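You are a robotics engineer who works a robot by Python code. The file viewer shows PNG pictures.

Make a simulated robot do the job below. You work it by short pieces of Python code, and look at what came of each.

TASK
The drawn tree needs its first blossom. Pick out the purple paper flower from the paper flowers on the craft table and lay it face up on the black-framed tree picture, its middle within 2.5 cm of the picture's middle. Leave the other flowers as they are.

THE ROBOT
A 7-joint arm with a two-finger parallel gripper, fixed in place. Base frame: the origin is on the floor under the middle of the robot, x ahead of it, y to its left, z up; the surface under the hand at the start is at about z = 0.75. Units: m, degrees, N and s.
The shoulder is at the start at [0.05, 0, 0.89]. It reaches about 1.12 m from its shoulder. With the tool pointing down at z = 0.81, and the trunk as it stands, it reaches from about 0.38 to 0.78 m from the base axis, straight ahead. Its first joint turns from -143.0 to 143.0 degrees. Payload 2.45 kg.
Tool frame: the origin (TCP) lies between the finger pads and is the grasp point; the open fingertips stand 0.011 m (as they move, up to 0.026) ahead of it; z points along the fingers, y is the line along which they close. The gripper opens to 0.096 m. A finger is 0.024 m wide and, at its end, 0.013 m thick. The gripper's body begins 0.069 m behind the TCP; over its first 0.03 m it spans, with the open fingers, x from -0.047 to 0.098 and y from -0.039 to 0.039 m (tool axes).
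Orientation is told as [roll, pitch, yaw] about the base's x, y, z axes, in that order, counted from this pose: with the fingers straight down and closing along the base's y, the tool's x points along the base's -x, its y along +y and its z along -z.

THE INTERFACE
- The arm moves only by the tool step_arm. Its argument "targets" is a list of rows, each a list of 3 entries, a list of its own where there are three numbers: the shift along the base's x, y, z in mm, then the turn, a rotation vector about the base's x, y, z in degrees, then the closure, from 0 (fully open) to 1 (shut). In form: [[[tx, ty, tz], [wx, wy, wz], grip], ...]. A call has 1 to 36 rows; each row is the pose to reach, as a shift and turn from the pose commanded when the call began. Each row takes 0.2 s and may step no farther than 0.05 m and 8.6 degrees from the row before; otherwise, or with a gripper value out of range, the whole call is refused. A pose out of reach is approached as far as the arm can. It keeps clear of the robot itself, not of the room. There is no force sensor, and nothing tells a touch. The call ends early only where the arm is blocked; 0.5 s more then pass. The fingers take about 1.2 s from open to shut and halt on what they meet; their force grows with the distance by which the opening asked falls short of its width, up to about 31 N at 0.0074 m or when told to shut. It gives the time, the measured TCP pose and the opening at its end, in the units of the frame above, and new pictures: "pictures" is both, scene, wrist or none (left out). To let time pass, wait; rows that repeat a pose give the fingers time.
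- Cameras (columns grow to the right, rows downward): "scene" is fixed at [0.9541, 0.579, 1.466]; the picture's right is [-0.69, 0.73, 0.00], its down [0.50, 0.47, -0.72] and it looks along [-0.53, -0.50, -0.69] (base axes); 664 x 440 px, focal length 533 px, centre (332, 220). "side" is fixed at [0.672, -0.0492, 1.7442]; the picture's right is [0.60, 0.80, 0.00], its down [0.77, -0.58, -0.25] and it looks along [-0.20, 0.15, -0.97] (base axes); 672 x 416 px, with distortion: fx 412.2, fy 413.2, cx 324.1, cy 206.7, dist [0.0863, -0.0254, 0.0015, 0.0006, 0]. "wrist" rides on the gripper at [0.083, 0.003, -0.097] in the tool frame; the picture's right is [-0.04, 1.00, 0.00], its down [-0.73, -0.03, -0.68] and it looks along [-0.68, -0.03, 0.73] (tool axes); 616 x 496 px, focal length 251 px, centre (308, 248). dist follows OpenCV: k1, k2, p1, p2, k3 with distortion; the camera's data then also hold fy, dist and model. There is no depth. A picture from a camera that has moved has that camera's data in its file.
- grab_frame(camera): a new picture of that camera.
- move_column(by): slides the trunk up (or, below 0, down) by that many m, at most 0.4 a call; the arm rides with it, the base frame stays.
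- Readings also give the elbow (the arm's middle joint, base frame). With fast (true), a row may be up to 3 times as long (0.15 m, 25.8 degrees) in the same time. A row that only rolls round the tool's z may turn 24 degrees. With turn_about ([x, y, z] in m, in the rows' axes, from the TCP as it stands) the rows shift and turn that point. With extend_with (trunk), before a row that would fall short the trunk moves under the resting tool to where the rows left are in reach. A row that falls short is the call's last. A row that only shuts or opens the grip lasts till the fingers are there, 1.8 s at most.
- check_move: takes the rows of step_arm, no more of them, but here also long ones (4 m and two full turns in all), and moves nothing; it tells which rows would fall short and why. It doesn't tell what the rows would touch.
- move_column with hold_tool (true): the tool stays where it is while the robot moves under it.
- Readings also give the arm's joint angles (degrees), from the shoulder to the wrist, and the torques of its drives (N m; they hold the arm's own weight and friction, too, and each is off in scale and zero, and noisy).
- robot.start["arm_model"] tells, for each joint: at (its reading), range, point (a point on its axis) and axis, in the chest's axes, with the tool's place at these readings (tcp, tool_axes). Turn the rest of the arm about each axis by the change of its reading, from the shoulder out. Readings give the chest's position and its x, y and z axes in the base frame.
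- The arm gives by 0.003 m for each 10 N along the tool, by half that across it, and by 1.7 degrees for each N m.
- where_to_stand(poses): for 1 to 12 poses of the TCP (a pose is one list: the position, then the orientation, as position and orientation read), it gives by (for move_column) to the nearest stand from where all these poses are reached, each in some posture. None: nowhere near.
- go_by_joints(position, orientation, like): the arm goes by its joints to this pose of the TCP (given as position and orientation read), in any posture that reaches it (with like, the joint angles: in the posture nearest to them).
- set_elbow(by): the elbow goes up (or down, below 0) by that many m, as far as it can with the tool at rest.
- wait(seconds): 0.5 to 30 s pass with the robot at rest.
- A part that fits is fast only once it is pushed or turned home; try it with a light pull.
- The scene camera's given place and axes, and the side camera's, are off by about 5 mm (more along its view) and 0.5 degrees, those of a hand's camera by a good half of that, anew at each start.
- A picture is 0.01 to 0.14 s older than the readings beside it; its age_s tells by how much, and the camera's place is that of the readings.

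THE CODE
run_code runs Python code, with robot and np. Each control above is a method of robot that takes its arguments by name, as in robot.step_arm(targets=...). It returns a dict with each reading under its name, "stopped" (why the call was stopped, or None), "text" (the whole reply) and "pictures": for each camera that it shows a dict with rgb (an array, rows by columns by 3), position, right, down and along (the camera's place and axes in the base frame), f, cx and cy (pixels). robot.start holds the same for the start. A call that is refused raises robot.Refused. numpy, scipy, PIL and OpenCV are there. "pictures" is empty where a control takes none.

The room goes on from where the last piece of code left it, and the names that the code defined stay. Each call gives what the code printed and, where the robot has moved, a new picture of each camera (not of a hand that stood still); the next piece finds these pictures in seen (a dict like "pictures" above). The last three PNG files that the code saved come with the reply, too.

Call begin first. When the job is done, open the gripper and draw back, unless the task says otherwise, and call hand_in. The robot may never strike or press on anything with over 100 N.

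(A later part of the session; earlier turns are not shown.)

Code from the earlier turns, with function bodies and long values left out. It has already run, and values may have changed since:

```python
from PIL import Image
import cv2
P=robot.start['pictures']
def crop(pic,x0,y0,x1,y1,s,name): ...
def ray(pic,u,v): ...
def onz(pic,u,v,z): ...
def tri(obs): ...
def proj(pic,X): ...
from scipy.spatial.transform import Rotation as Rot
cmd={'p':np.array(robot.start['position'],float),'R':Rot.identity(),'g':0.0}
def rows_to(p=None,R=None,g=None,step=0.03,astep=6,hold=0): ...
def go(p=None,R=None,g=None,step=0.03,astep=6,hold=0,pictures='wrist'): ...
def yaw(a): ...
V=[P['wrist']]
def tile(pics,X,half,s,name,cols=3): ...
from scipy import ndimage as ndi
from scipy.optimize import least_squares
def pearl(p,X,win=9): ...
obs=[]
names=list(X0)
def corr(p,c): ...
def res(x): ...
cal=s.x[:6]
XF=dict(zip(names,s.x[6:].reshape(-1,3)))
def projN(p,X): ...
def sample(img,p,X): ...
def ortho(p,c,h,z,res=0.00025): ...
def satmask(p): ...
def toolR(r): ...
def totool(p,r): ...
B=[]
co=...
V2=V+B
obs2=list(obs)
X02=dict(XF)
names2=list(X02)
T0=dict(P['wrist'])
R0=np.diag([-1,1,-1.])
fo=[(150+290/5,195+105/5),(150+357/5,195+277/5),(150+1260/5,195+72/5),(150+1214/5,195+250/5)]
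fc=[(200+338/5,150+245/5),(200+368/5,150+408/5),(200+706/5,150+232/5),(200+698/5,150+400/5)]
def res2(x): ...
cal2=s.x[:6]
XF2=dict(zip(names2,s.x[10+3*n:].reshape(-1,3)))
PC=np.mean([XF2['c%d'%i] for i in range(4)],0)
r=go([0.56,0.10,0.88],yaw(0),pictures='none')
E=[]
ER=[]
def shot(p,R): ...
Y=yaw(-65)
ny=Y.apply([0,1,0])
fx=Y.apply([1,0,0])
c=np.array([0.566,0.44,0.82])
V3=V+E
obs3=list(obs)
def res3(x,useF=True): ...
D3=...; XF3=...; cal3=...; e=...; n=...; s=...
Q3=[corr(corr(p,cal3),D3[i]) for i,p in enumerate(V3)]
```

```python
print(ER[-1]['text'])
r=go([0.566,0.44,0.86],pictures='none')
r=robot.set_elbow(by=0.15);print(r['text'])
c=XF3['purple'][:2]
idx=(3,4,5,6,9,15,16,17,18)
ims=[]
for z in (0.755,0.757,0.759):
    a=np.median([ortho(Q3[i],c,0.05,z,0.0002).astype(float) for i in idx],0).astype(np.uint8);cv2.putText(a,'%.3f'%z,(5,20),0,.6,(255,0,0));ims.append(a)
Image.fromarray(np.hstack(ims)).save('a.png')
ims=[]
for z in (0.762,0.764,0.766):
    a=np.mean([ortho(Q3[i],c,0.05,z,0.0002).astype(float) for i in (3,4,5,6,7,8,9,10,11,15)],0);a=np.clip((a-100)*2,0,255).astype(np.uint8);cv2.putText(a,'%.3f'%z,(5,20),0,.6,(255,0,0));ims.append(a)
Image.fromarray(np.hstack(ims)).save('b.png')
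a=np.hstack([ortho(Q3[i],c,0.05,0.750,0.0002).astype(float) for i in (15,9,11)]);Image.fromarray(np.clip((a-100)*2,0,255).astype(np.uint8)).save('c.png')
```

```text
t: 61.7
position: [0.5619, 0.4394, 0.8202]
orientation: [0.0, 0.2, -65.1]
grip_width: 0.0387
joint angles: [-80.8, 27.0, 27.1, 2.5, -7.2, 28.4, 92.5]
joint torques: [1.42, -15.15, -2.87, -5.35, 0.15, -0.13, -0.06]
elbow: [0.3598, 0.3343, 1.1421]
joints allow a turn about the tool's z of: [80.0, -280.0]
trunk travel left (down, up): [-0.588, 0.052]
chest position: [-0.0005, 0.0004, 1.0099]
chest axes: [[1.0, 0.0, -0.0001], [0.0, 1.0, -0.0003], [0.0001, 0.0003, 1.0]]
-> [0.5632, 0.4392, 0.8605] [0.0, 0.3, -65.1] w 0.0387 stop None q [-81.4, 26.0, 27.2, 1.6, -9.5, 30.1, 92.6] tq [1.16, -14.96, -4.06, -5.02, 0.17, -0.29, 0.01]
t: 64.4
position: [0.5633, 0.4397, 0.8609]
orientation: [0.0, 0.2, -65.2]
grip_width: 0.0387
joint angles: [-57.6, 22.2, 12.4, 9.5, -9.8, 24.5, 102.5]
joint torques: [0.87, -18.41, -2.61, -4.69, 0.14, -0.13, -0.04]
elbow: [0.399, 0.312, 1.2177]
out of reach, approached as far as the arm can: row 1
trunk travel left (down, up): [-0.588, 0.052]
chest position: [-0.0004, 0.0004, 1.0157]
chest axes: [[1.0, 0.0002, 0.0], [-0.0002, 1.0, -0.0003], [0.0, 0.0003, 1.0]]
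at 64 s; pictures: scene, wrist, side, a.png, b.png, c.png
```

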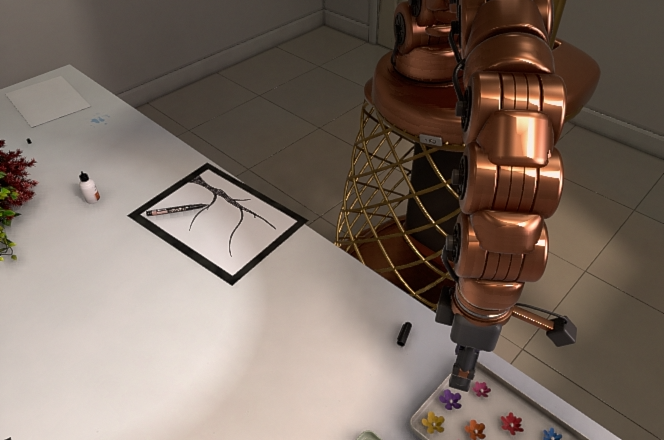

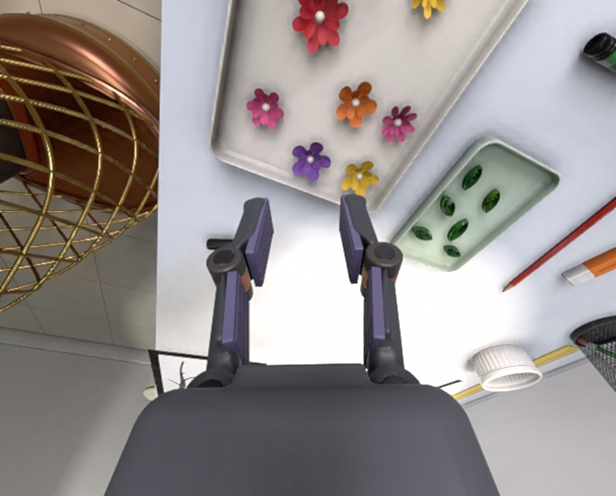

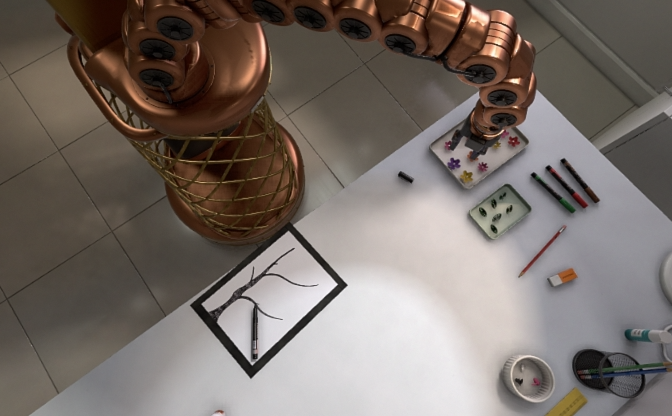

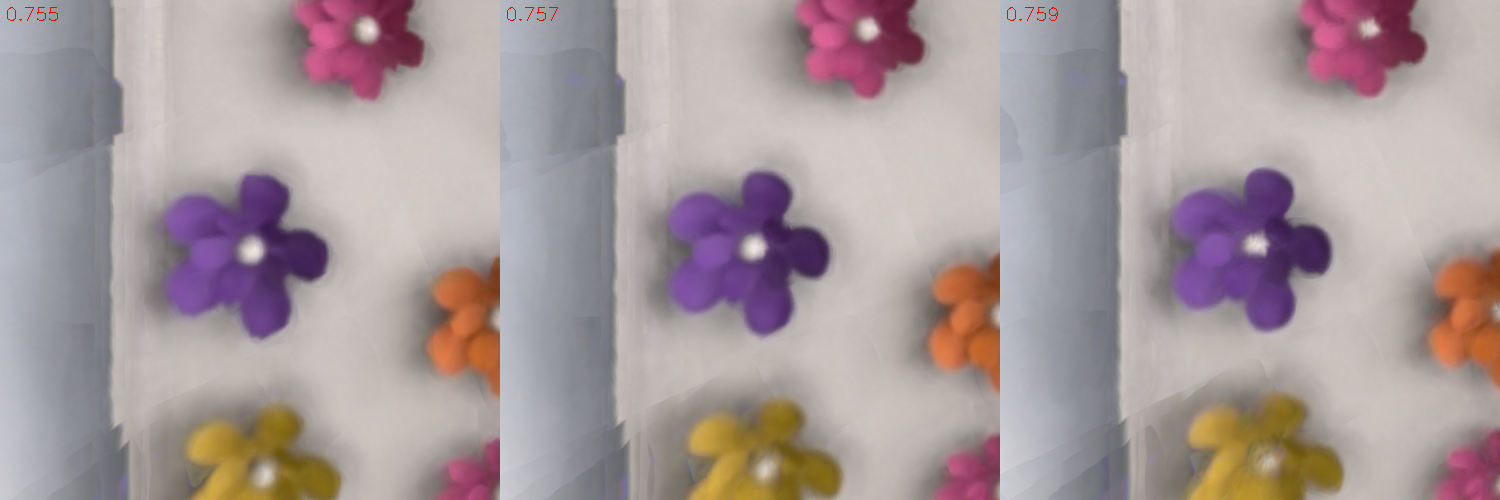

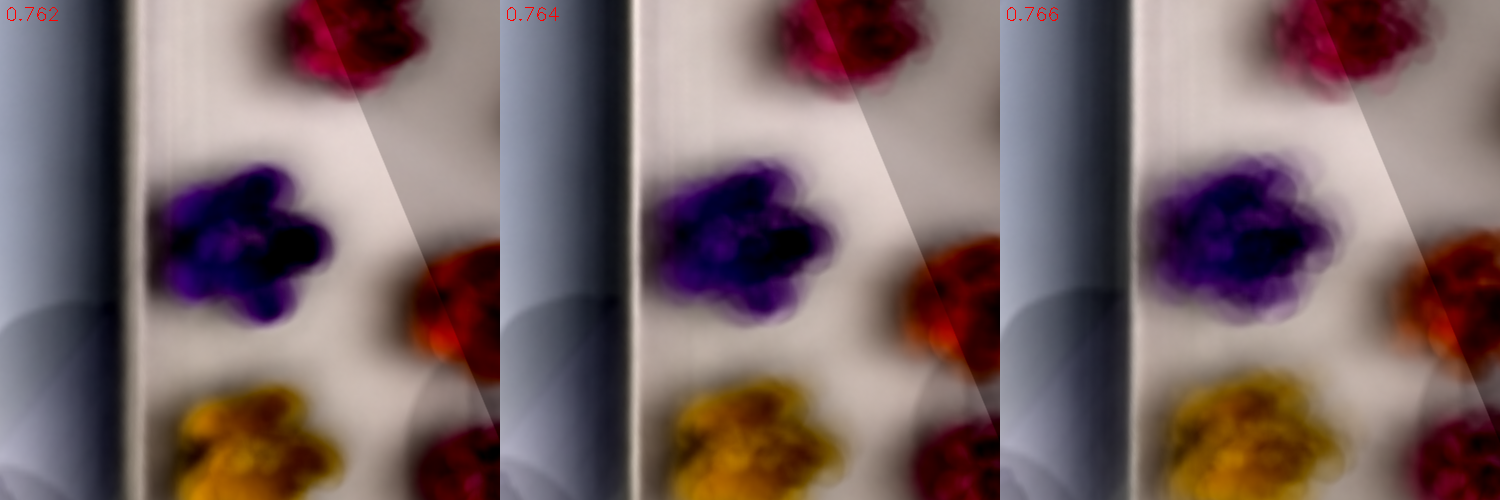

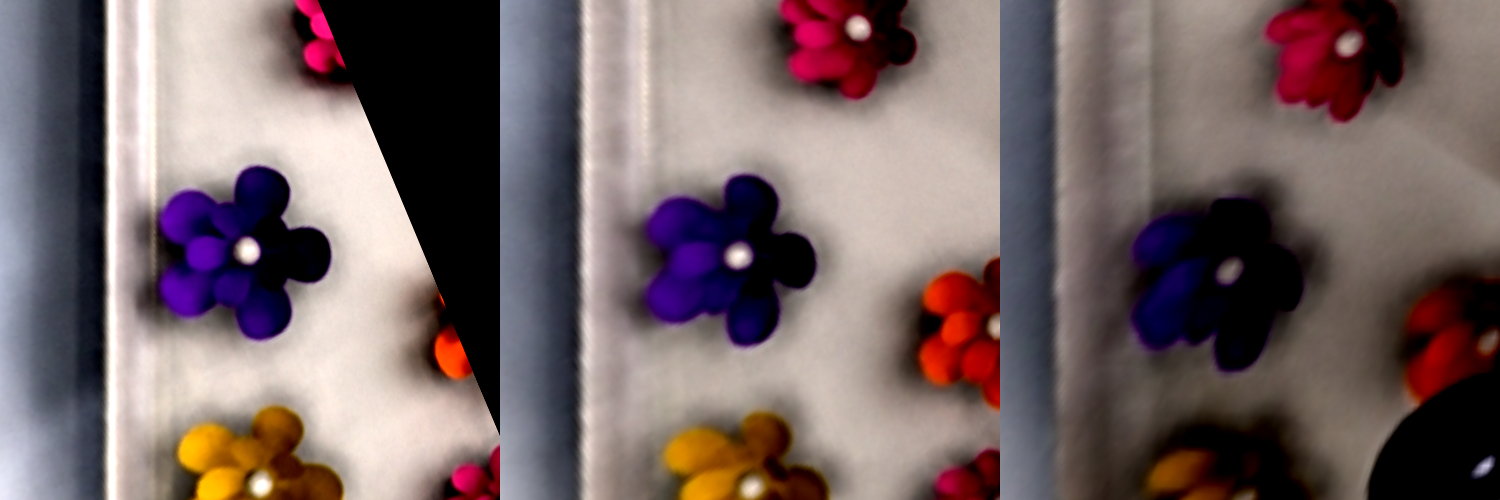

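```python
base=np.median([ortho(Q3[i],c,0.06,0.7572,0.0002).astype(float) for i in (3,4,5,6,9,15,16,17,18)],0).astype(np.uint8)
f=base.astype(float);m=((f.max(2)-f.min(2))/(f.max(2)+1)>0.28);m=ndi.binary_opening(ndi.binary_fill_holes(m),iterations=2)
lab,n=ndi.label(m);pm=lab==lab[300,300];om=m&~pm
g=(np.arange(600)-300)*0.2;GX,GY=np.meshgrid(g,g,indexing='ij')
PP=np.c_[GX[pm],GY[pm]];OP=np.c_[GX[om],GY[om]];print('centroid',PP.mean(0))
def rectd(Pn,n_,t_,r0,r1,s):
    a=Pn@n_;b=Pn@t_;da=np.maximum(np.maximum(r0-a,a-r1),0);db=np.maximum(np.abs(b-s)-12,0);return np.hypot(da,db).min()
ims=[]
for th,s_ in ((0,0),(15,3),(20,4),(25,5),(25,6),(30,7),(30,8),(-15,1),(-20,2)):
    n_=np.array([np.cos(np.radians(th)),np.sin(np.radians(th))]);t_=np.array([-n_[1],n_[0]])
    a=PP@n_;b=PP@t_;k=np.abs(b-s_)<=12;hi,lo=a[k].max(),a[k].min()
    r0=hi+1.3;l0=lo-1.5
    dy=rectd(OP,n_,t_,r0,r0+13,s_);dp=rectd(OP,n_,t_,l0-13,l0,s_)
    cs=[np.array([r*n_+(s_+q)*t_ for r,q in ((x0,-12),(x1,-12),(x1,12),(x0,12))]) for x0,x1 in ((r0,r0+13),(l0-13,l0))]
    print(th,s_,'hi %.1f (lat %.1f) lo %.1f (lat %.1f) yellow %.1f pink %.1f ymin %.1f'%(hi,b[k][a[k]>hi-.2].mean(),lo,b[k][a[k]<lo+.2].mean(),dy,dp,min(q[:,1].min() for q in cs)))
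    im=base.copy()
    for q in cs: cv2.polylines(im,[np.round(q[:,::-1]*5+300).astype(np.int32)],True,(0,0,0),1)
    cv2.line(im,(200,0),(200,600),(255,0,0));cv2.putText(im,'%d %d'%(th,s_),(160,90),0,.7,(255,0,0));ims.append(im[60:560,150:500])
Image.fromarray(np.vstack([np.hstack(ims[:4]),np.hstack([ims[i] for i in (4,5,7,8)])])).save('a.png')
```

```text
centroid [ 0.4241 -1.3107]
0 0 hi 16.4 (lat 2.8) lo -15.4 (lat 2.1) yellow 0.0 pink 4.1 ymin -12.0
15 3 hi 16.8 (lat -0.5) lo -14.6 (lat 4.9) yellow 0.0 pink 5.7 ymin -16.2
20 4 hi 16.7 (lat -1.8) lo -14.4 (lat -7.3) yellow 0.0 pink 6.9 ymin -17.4
25 5 hi 16.5 (lat -2.2) lo -15.0 (lat -6.3) yellow 0.0 pink 8.4 ymin -18.8
25 6 hi 16.5 (lat -2.2) lo -14.9 (lat -5.5) yellow 0.0 pink 7.4 ymin -17.9
30 7 hi 16.3 (lat -2.7) lo -15.5 (lat -4.9) yellow 2.5 pink 8.6 ymin -19.3
30 8 hi 16.3 (lat -2.1) lo -15.2 (lat -3.8) yellow 2.8 pink 7.6 ymin -18.3
-15 1 hi 15.4 (lat 5.9) lo -15.8 (lat 0.2) yellow 0.0 pink 5.1 ymin -18.3
-20 2 hi 15.5 (lat -7.5) lo -15.8 (lat -0.8) yellow 0.0 pink 6.1 ymin -19.6
at 64 s; pictures: a.png
```

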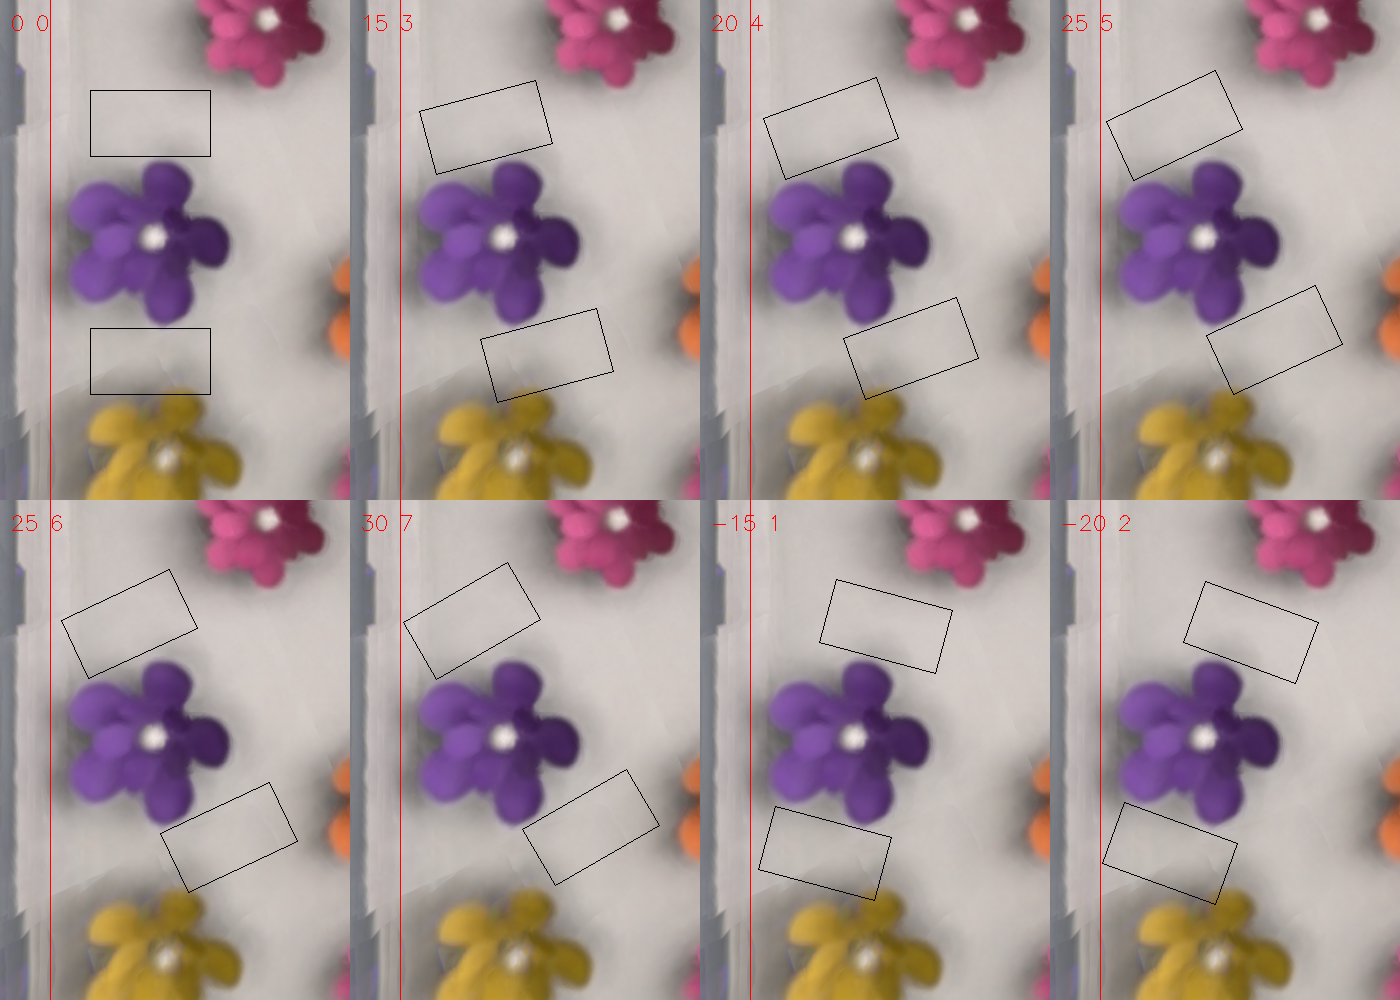

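```python
TH=27;n_=np.array([np.cos(np.radians(TH)),np.sin(np.radians(TH)),0]);t_=np.array([-n_[1],n_[0],0])
G=XF3['purple']+n_*0.00025+t_*0.0063;G[2]=0;print(G)
YG=yaw(TH-90)
def locate(r,use=None):
    p=corr(r['pictures']['wrist'],cal3);ob=[]
    for k in (use or names):
        c_=pearl(p,XF3[k],14)
        if c_ is not None and np.linalg.norm(c_-proj(p,XF3[k]))<9: ob.append((k,c_))
    def f(d):
        q=corr(p,np.r_[0,0,0,d[3:]]);q['position']=q['position']+d[:3]
        return np.concatenate([np.ravel([proj(q,XF3[k])-uv for k,uv in ob]),d[:3]/0.002*.25,d[3:]/0.002*.25])
    s=least_squares(f,np.zeros(6),x_scale=.001,loss='soft_l1');d=s.x
    q=corr(p,np.r_[0,0,0,d[3:]]);q['position']=q['position']+d[:3]
    T=corr(T0,cal3);Mw=np.array([q['right'],q['down'],q['along']]).T;Mt=np.array([T['right'],T['down'],T['along']]).T
    U,_,Vt=np.linalg.svd(Mw@np.linalg.inv(Mt));R=U@Vt;tcp=q['position']-R@T['position'];tip=tcp+R@[0,0,0.0255]
    print('seen',[k for k,_ in ob],'res',np.abs(s.fun[:-6]).max().round(2),'tcp',tcp,'tip',tip,'err n,t mm',round((tip-G)@n_*1000,2),round((tip-G)@t_*1000,2),'rpy',Rot.from_matrix(R@np.diag([-1,1,-1.])).as_euler('xyz',degrees=True).round(2))
    return tip,q,R
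r=go(G+[0.002,0,0.83],YG,g=0.633,hold=2)
r=go(G+[0.002,0,0.797],step=0.01,hold=2);tip,q,R=locate(r)
crop(r['pictures']['wrist'],220,120,420,280,6,'a.png')
```

```text
[0.5636 0.4459 0.    ]
-> [0.5606, 0.4452, 0.8286] [-0.2, -0.1, -63.2] w 0.0349 stop None q [-57.6, 23.3, 12.1, 9.4, -8.5, 23.7, 100.7] tq [1.1, -18.11, -2.47, -4.95, -0.05, 0.33, 0.03]
-> [0.5605, 0.4436, 0.7966] [-0.2, -0.1, -63.3] w 0.0349 stop None q [-57.5, 24.4, 12.1, 9.4, -7.3, 22.7, 100.2] tq [0.78, -19.01, -1.74, -4.71, -0.05, 0.12, 0.04]
seen ['purple', 'orange', 'pink', 'pink2', 'red'] res 0.13 tcp [0.561  0.4456 0.7968] tip [0.5608 0.4456 0.7713] err n,t mm -2.59 1.0 rpy [ -0.29   0.04 -63.2 ]
at 67 s; pictures: scene, wrist, side, a.png
```

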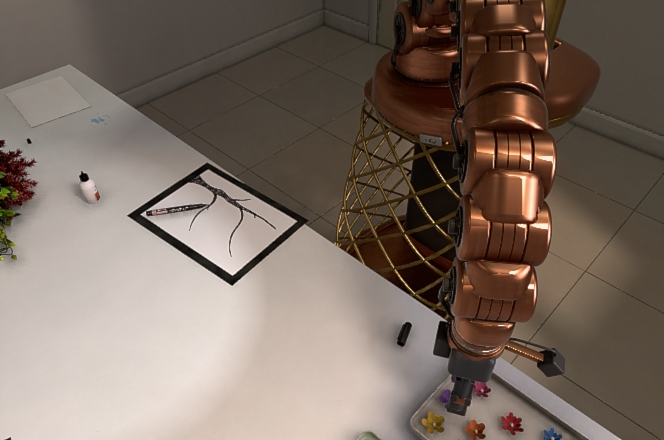

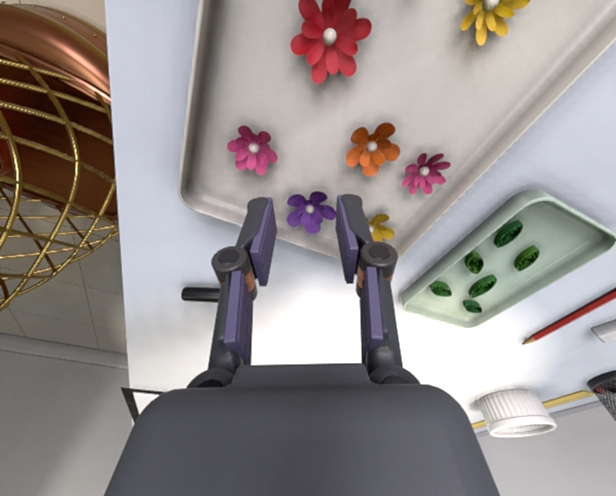

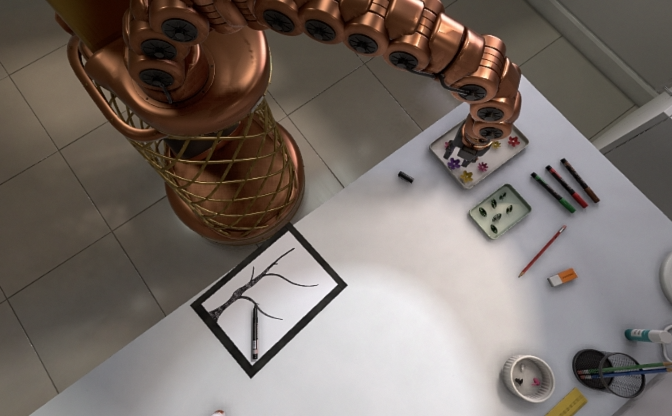

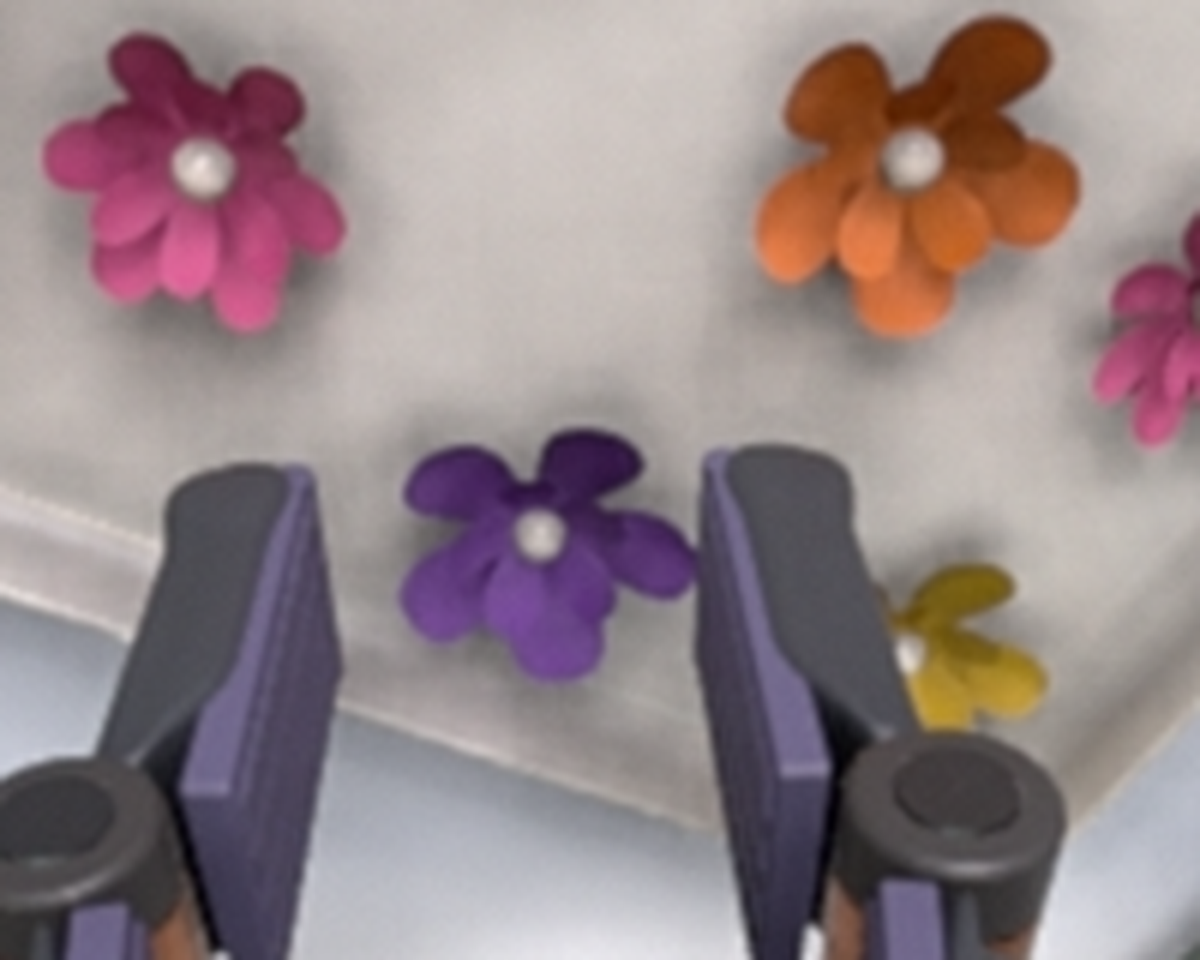

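```python
def servo(tip,z,step=0.003):
    d=G-tip;d[2]=z-tip[2]
    r=go(cmd['p']+d,step=step,hold=3);return (r,)+locate(r)
r,tip,q,R=servo(tip,0.767)
r,tip,q,R=servo(tip,0.762)
def overlay(r,q,tip,R,w,name):
    s=7;im=np.array(Image.fromarray(np.asarray(r['pictures']['wrist']['rgb']).astype(np.uint8)).crop((230,150,400,280)).resize((170*s,130*s),Image.LANCZOS))
    for sg in (-1,1):
        for z,col in ((0.757,(0,255,0)),):
            pts=[tip+R@[a,sg*b,0] for a,b in ((.012,w/2),(-.012,w/2),(-.012,w/2+.013),(.012,w/2+.013))]
            pts=[(proj(q,[p[0],p[1],z])-[230,150])*s for p in pts]
            cv2.polylines(im,[np.round(pts).astype(np.int32)],True,col,1)
    Image.fromarray(im).save(name)
overlay(r,q,tip,R,r['grip_width'],'a.png')
```

```text
-> [0.5639, 0.4443, 0.7921] [-0.2, -0.1, -63.3] w 0.0349 stop None q [-57.4, 24.7, 12.1, 9.1, -6.9, 22.8, 99.9] tq [0.85, -18.49, -1.78, -4.83, -0.04, 0.02, 0.03]
seen ['purple', 'yellow', 'orange', 'pink', 'pink2'] res 2.3 tcp [0.5638 0.4455 0.7926] tip [0.5637 0.4455 0.7671] err n,t mm -0.08 -0.36 rpy [ -0.26   0.03 -63.36]
-> [0.5645, 0.4451, 0.7887] [-0.2, -0.1, -63.3] w 0.0349 stop None q [-57.4, 24.9, 12.1, 9.1, -6.6, 22.7, 99.8] tq [1.14, -18.92, -1.87, -4.78, 0.0, -0.06, -0.05]
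seen ['purple', 'yellow', 'orange', 'pink', 'pink2', 'red'] res 2.71 tcp [0.5637 0.446  0.7879] tip [0.5636 0.446  0.7624] err n,t mm 0.08 0.08 rpy [ -0.17   0.09 -63.3 ]
at 69 s; pictures: scene, wrist, side, a.png
```

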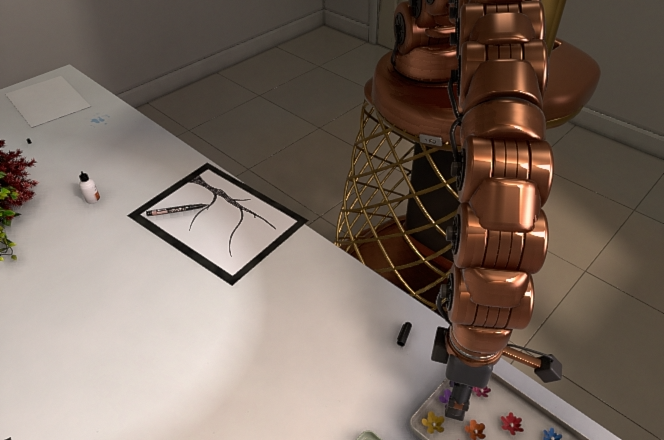

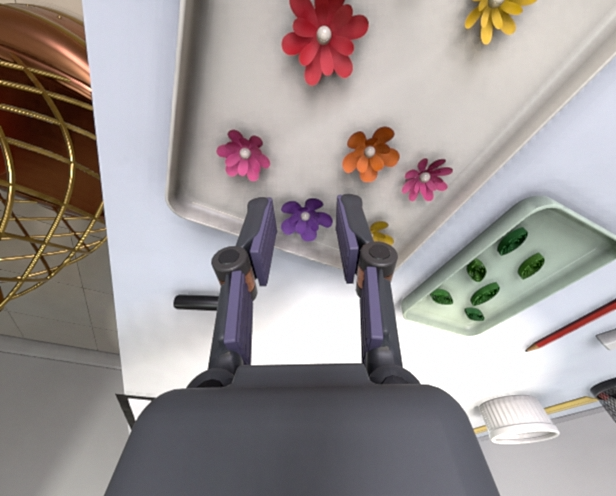

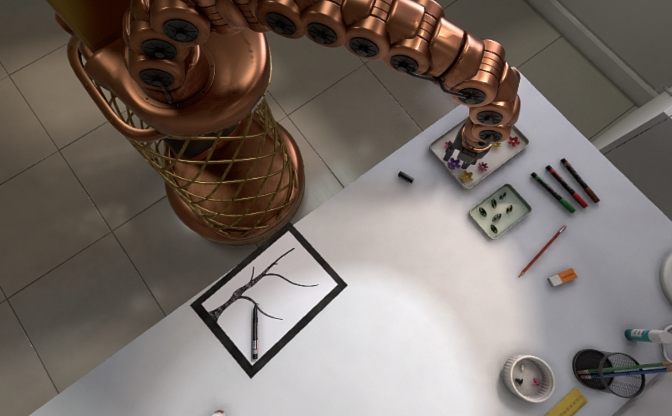

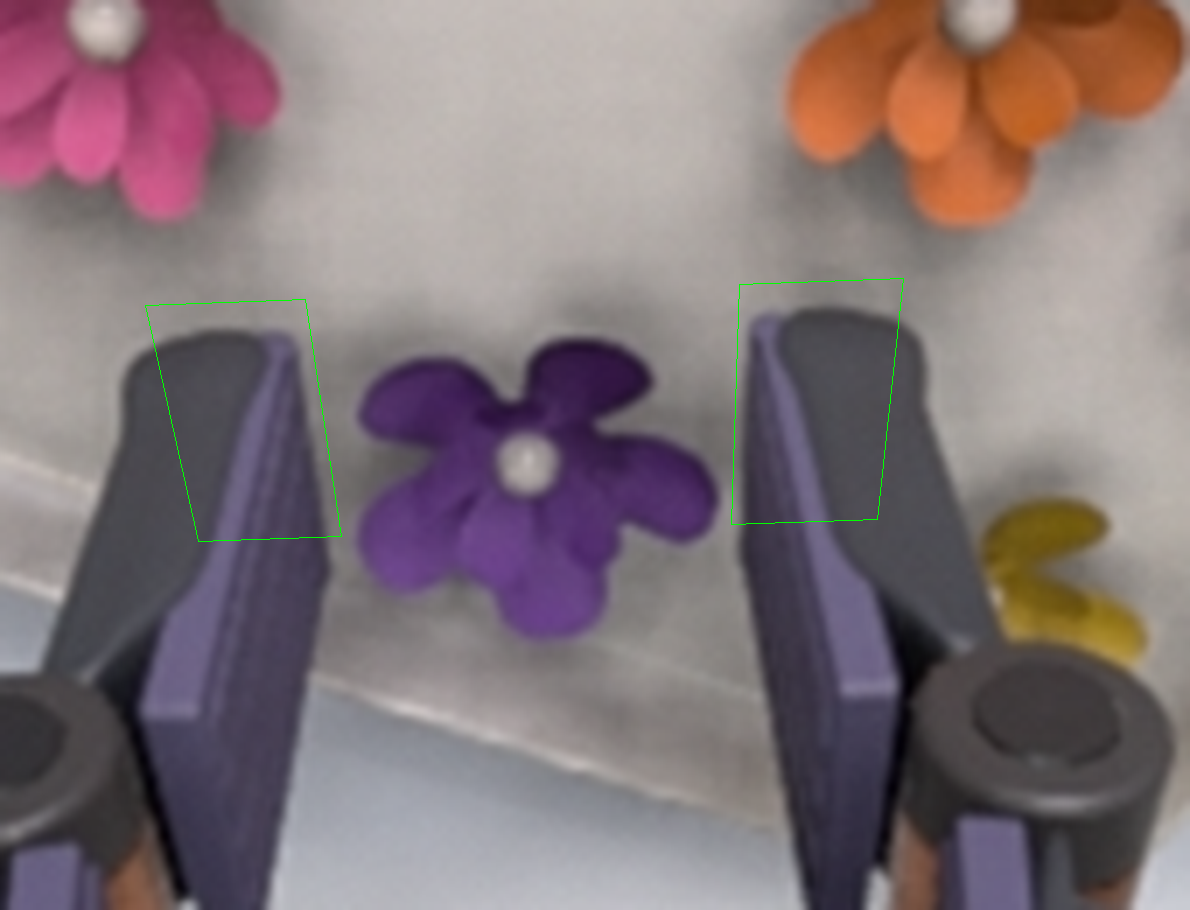

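```python
USE=['orange','pink','pink2','red','purple']
def servo(tip,z,step=0.0015):
    d=G-tip;d[2]=z-tip[2]
    r=go(cmd['p']+d,step=step,hold=3);return (r,)+locate(r,USE)
def rep(r,q):
    c_=pearl(q,XF3['purple'],12);print('  purple shift mm',None if c_ is None else (onz(q,*c_,XF3['purple'][2])-XF3['purple'])*1000)
S=[]
for z in (0.7585,0.7555):
    r,tip,q,R=servo(tip,z);rep(r,q);S.append(q)
a=np.hstack([ortho(q_,c,0.06,0.757,0.0002) for q_ in S]);Image.fromarray(a).save('b.png')
crop(r['pictures']['wrist'],230,150,400,280,7,'a.png')
```

```text
-> [0.5634, 0.4457, 0.7833] [-0.2, -0.1, -63.3] w 0.0349 stop None q [-57.4, 25.0, 12.1, 9.2, -6.5, 22.5, 99.8] tq [0.98, -18.76, -1.57, -4.79, -0.06, -0.04, -0.02]
seen ['orange', 'pink', 'pink2', 'red', 'purple'] res 0.19 tcp [0.5632 0.4457 0.7834] tip [0.5631 0.4457 0.7579] err n,t mm -0.54 0.1 rpy [ -0.18   0.08 -63.2 ]
  purple shift mm [-0.0606  0.1085  0.    ]
-> [0.5648, 0.4452, 0.7805] [-0.2, -0.1, -63.3] w 0.0349 stop None q [-57.3, 25.1, 12.0, 9.0, -6.3, 22.5, 99.6] tq [1.22, -18.76, -1.75, -4.86, 0.03, -0.01, -0.02]
seen ['orange', 'pink', 'pink2', 'red', 'purple'] res 0.23 tcp [0.5646 0.446  0.7812] tip [0.5645 0.446  0.7557] err n,t mm 0.88 -0.29 rpy [ -0.2    0.18 -63.2 ]
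  purple shift mm [0.0784 0.163  0.    ]
at 71 s; pictures: scene, wrist, side, b.png, a.png
```

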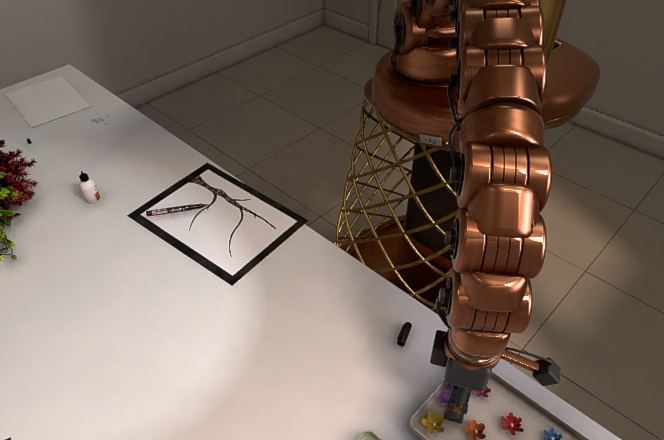

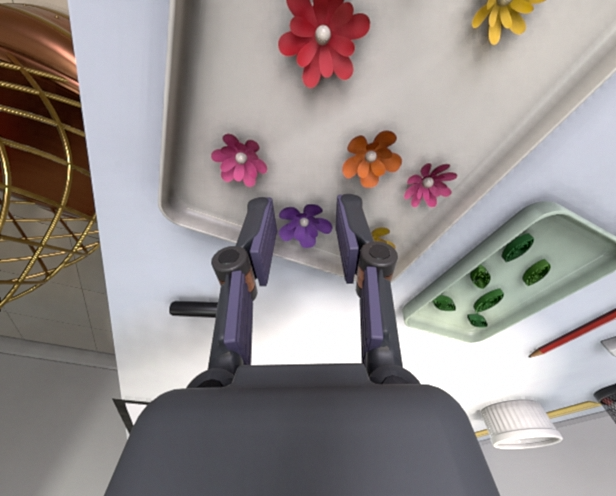

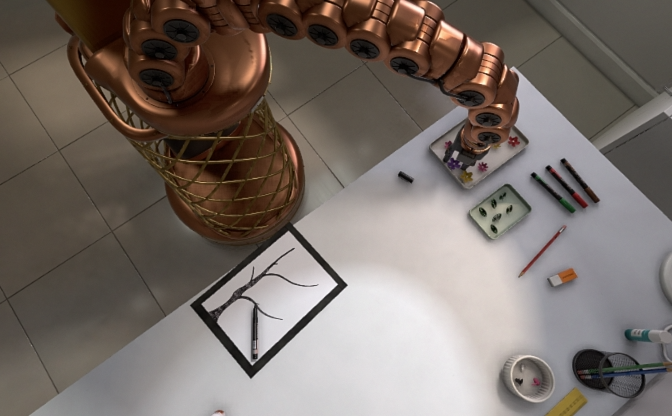

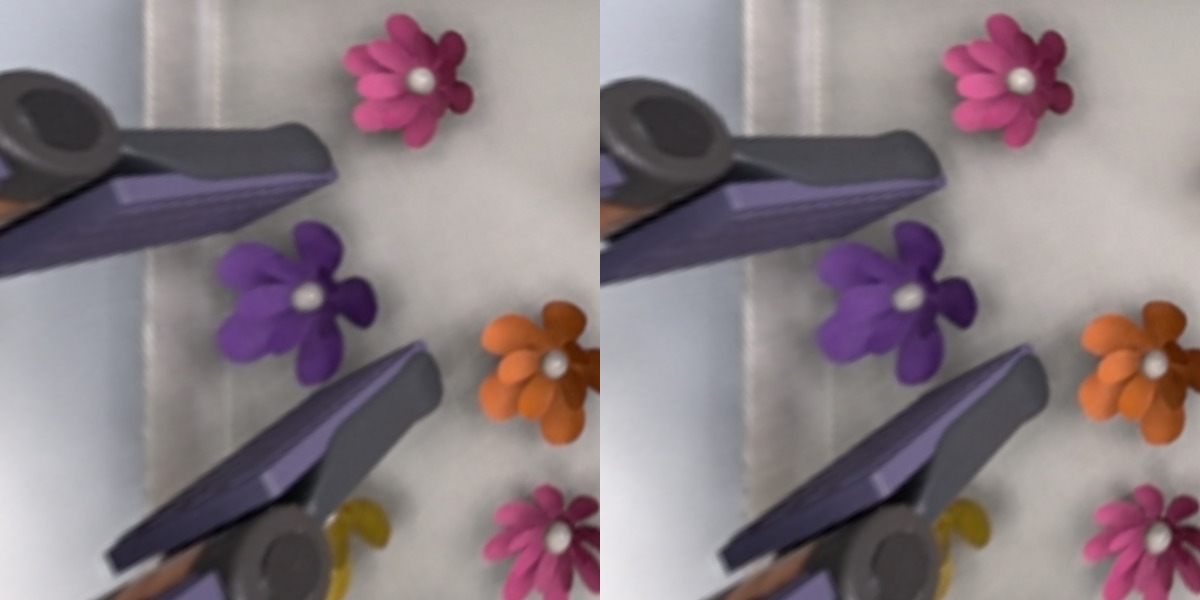

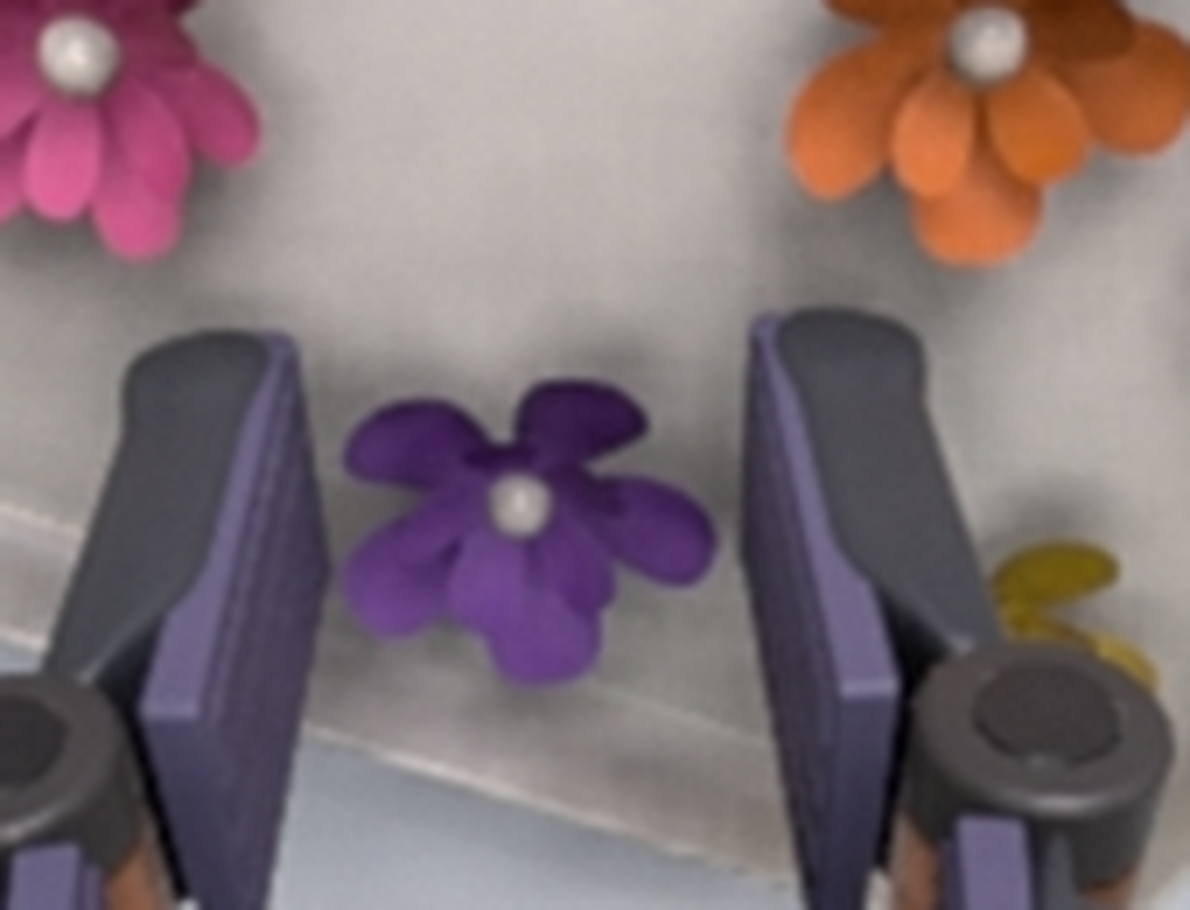

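```python
G=G-t_*0.0005
for z in (0.7535,0.7517):
    r,tip,q,R=servo(tip,z);rep(r,q);S.append(q)
a=np.hstack([ortho(q_,c,0.06,0.757,0.0002) for q_ in S[-2:]]);Image.fromarray(a).save('b.png')
crop(r['pictures']['wrist'],230,150,400,280,7,'a.png')
```

```text
-> [0.5643, 0.4448, 0.7793] [-0.1, -0.1, -63.3] w 0.0353 stop None q [-57.3, 25.1, 12.1, 9.2, -6.5, 22.3, 99.7] tq [1.02, -15.82, -1.56, -1.84, 0.06, 1.01, -0.02]
seen ['orange', 'pink', 'pink2', 'red', 'purple'] res 0.21 tcp [0.5638 0.4454 0.7801] tip [0.5637 0.4454 0.7546] err n,t mm -0.1 0.05 rpy [ -0.09   0.07 -63.14]
  purple shift mm [-0.0102  0.0814  0.    ]
-> [0.5645, 0.4449, 0.7792] [-0.1, -0.1, -63.3] w 0.0353 stop None q [-57.3, 25.1, 12.0, 9.2, -6.4, 22.3, 99.7] tq [0.67, -7.22, -1.47, 3.4, 0.27, 0.17, 0.0]
seen ['orange', 'pink', 'pink2', 'red', 'purple'] res 0.1 tcp [0.5639 0.4455 0.7801] tip [0.5639 0.4455 0.7546] err n,t mm 0.11 0.1 rpy [ -0.06   0.07 -63.14]
  purple shift mm [ 0.0326 -0.0064  0.    ]
at 73 s; pictures: scene, wrist, side, b.png, a.png
```

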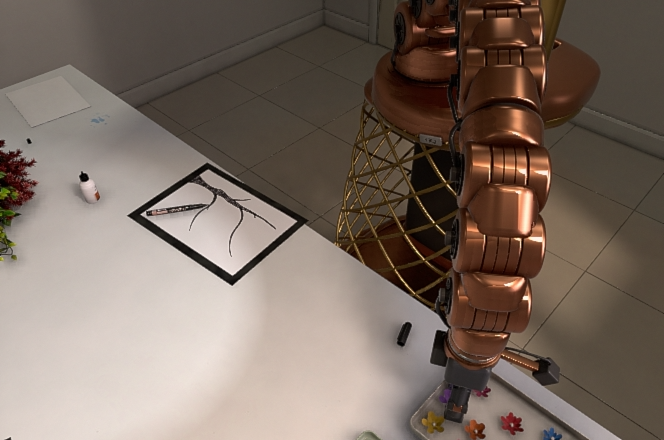

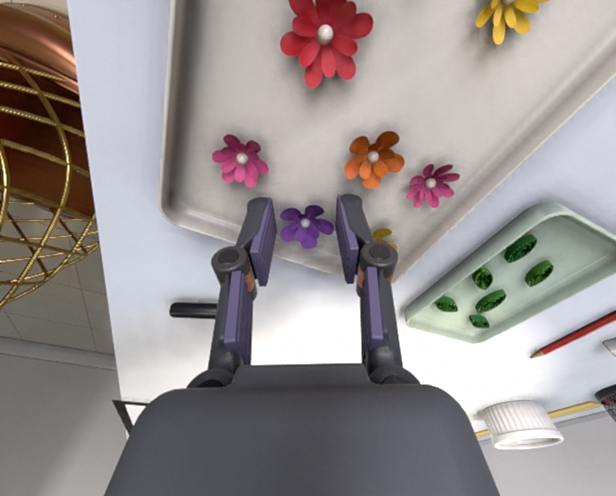

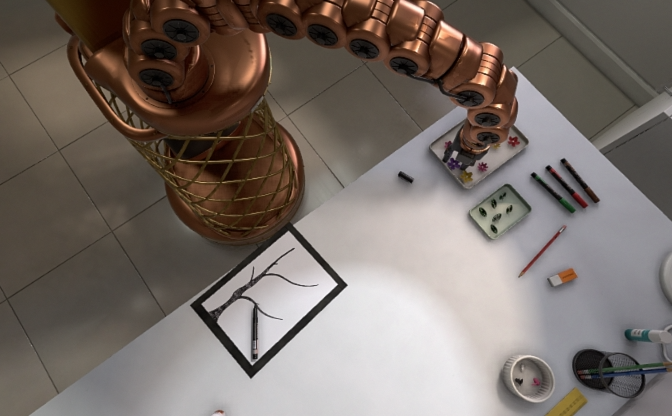

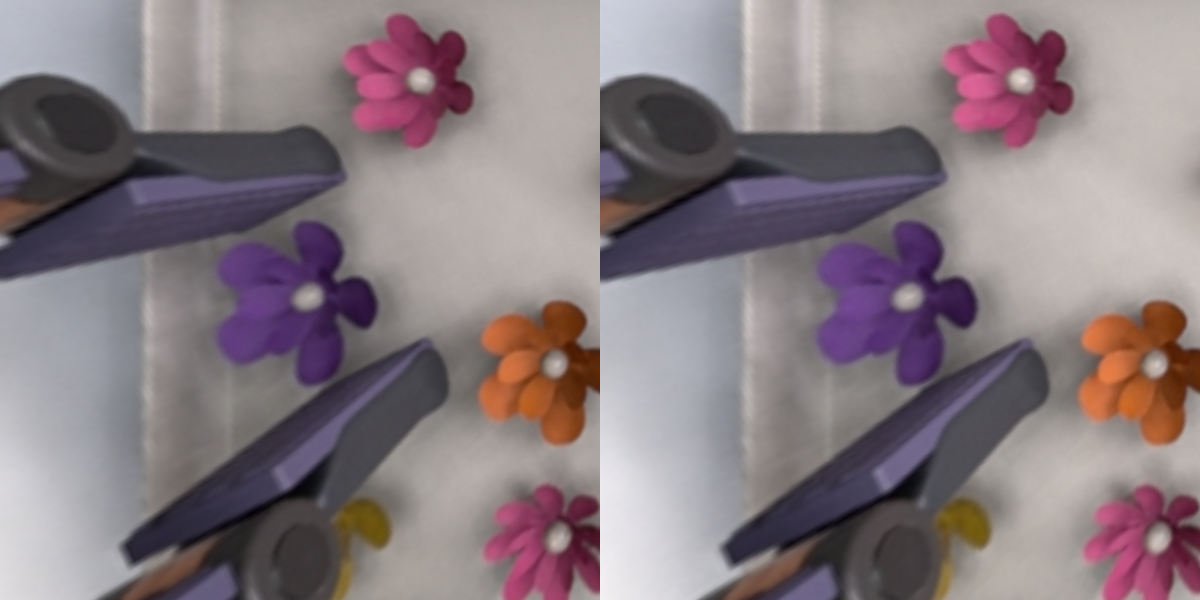

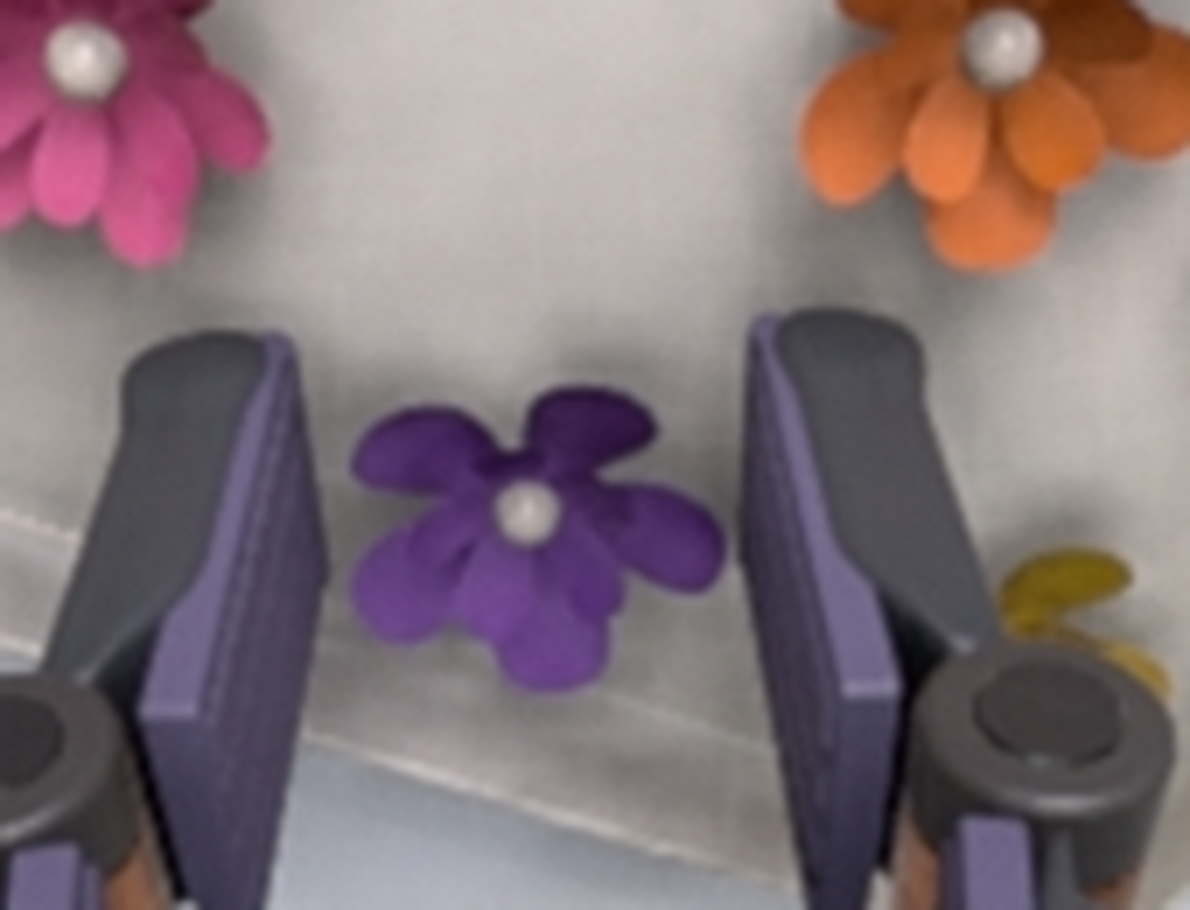

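```python
r=go(cmd['p']+[0,0,0.0055],step=0.002,hold=3);tip,q,R=locate(r,USE);rep(r,q)
r=go(cmd['p']+t_*0.0025,step=0.001,hold=3);tip,q,R=locate(r,USE);rep(r,q)
for i in range(5):
    r=go(cmd['p']+[0,0,-0.001],hold=3);tip2,q,R=locate(r,USE);rep(r,q)
    moved=tip[2]-tip2[2];tip=tip2
    if r['joint torques'][1]>-16.8 or tip[2]<0.7522: break
crop(r['pictures']['wrist'],230,150,400,280,7,'a.png')
```

```text
-> [0.5635, 0.4445, 0.7814] [-0.2, -0.1, -63.3] w 0.0348 stop None q [-57.3, 25.0, 12.0, 9.1, -6.4, 22.4, 99.7] tq [0.95, -18.92, -1.79, -4.81, 0.09, -0.08, -0.04]
seen ['orange', 'pink', 'pink2', 'red', 'purple'] res 0.17 tcp [0.564  0.4458 0.7818] tip [0.5639 0.4458 0.7563] err n,t mm 0.26 0.33 rpy [ -0.18   0.06 -63.17]
  purple shift mm [0.0119 0.1452 0.    ]
-> [0.5628, 0.4466, 0.7812] [-0.2, -0.1, -63.3] w 0.0348 stop None q [-57.3, 25.1, 12.0, 9.1, -6.4, 22.5, 99.9] tq [0.99, -18.77, -1.77, -4.82, 0.04, -0.09, 0.0]
seen ['orange', 'pink', 'pink2', 'red', 'purple'] res 0.09 tcp [0.5631 0.4472 0.7815] tip [0.563  0.4472 0.756 ] err n,t mm 0.09 1.93 rpy [ -0.15   0.06 -63.19]
  purple shift mm [ 0.0059 -0.0395  0.    ]
-> [0.5625, 0.4452, 0.7808] [-0.2, -0.1, -63.3] w 0.0348 stop None q [-57.4, 25.1, 11.9, 9.2, -6.3, 22.4, 99.9] tq [0.9, -18.7, -1.89, -4.91, 0.01, -0.05, -0.02]
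seen ['orange', 'pink', 'pink2', 'red', 'purple'] res 0.17 tcp [0.5625 0.4474 0.7806] tip [0.5624 0.4474 0.7551] err n,t mm -0.33 2.45 rpy [ -0.11   0.14 -63.16]
  purple shift mm [-0.0539  0.1087  0.    ]
-> [0.5625, 0.4474, 0.7802] [-0.1, -0.1, -63.3] w 0.0348 stop None q [-57.4, 25.1, 11.9, 9.2, -6.4, 22.3, 100.0] tq [0.99, -16.76, -1.91, -3.4, 0.15, -0.04, -0.01]
seen ['orange', 'pink', 'pink2', 'red', 'purple'] res 0.11 tcp [0.5625 0.4475 0.7801] tip [0.5625 0.4475 0.7546] err n,t mm -0.24 2.5 rpy [ -0.11   0.08 -63.18]
  purple shift mm [-0.0223  0.0359  0.    ]
at 78 s; pictures: scene, wrist, side, a.png
```

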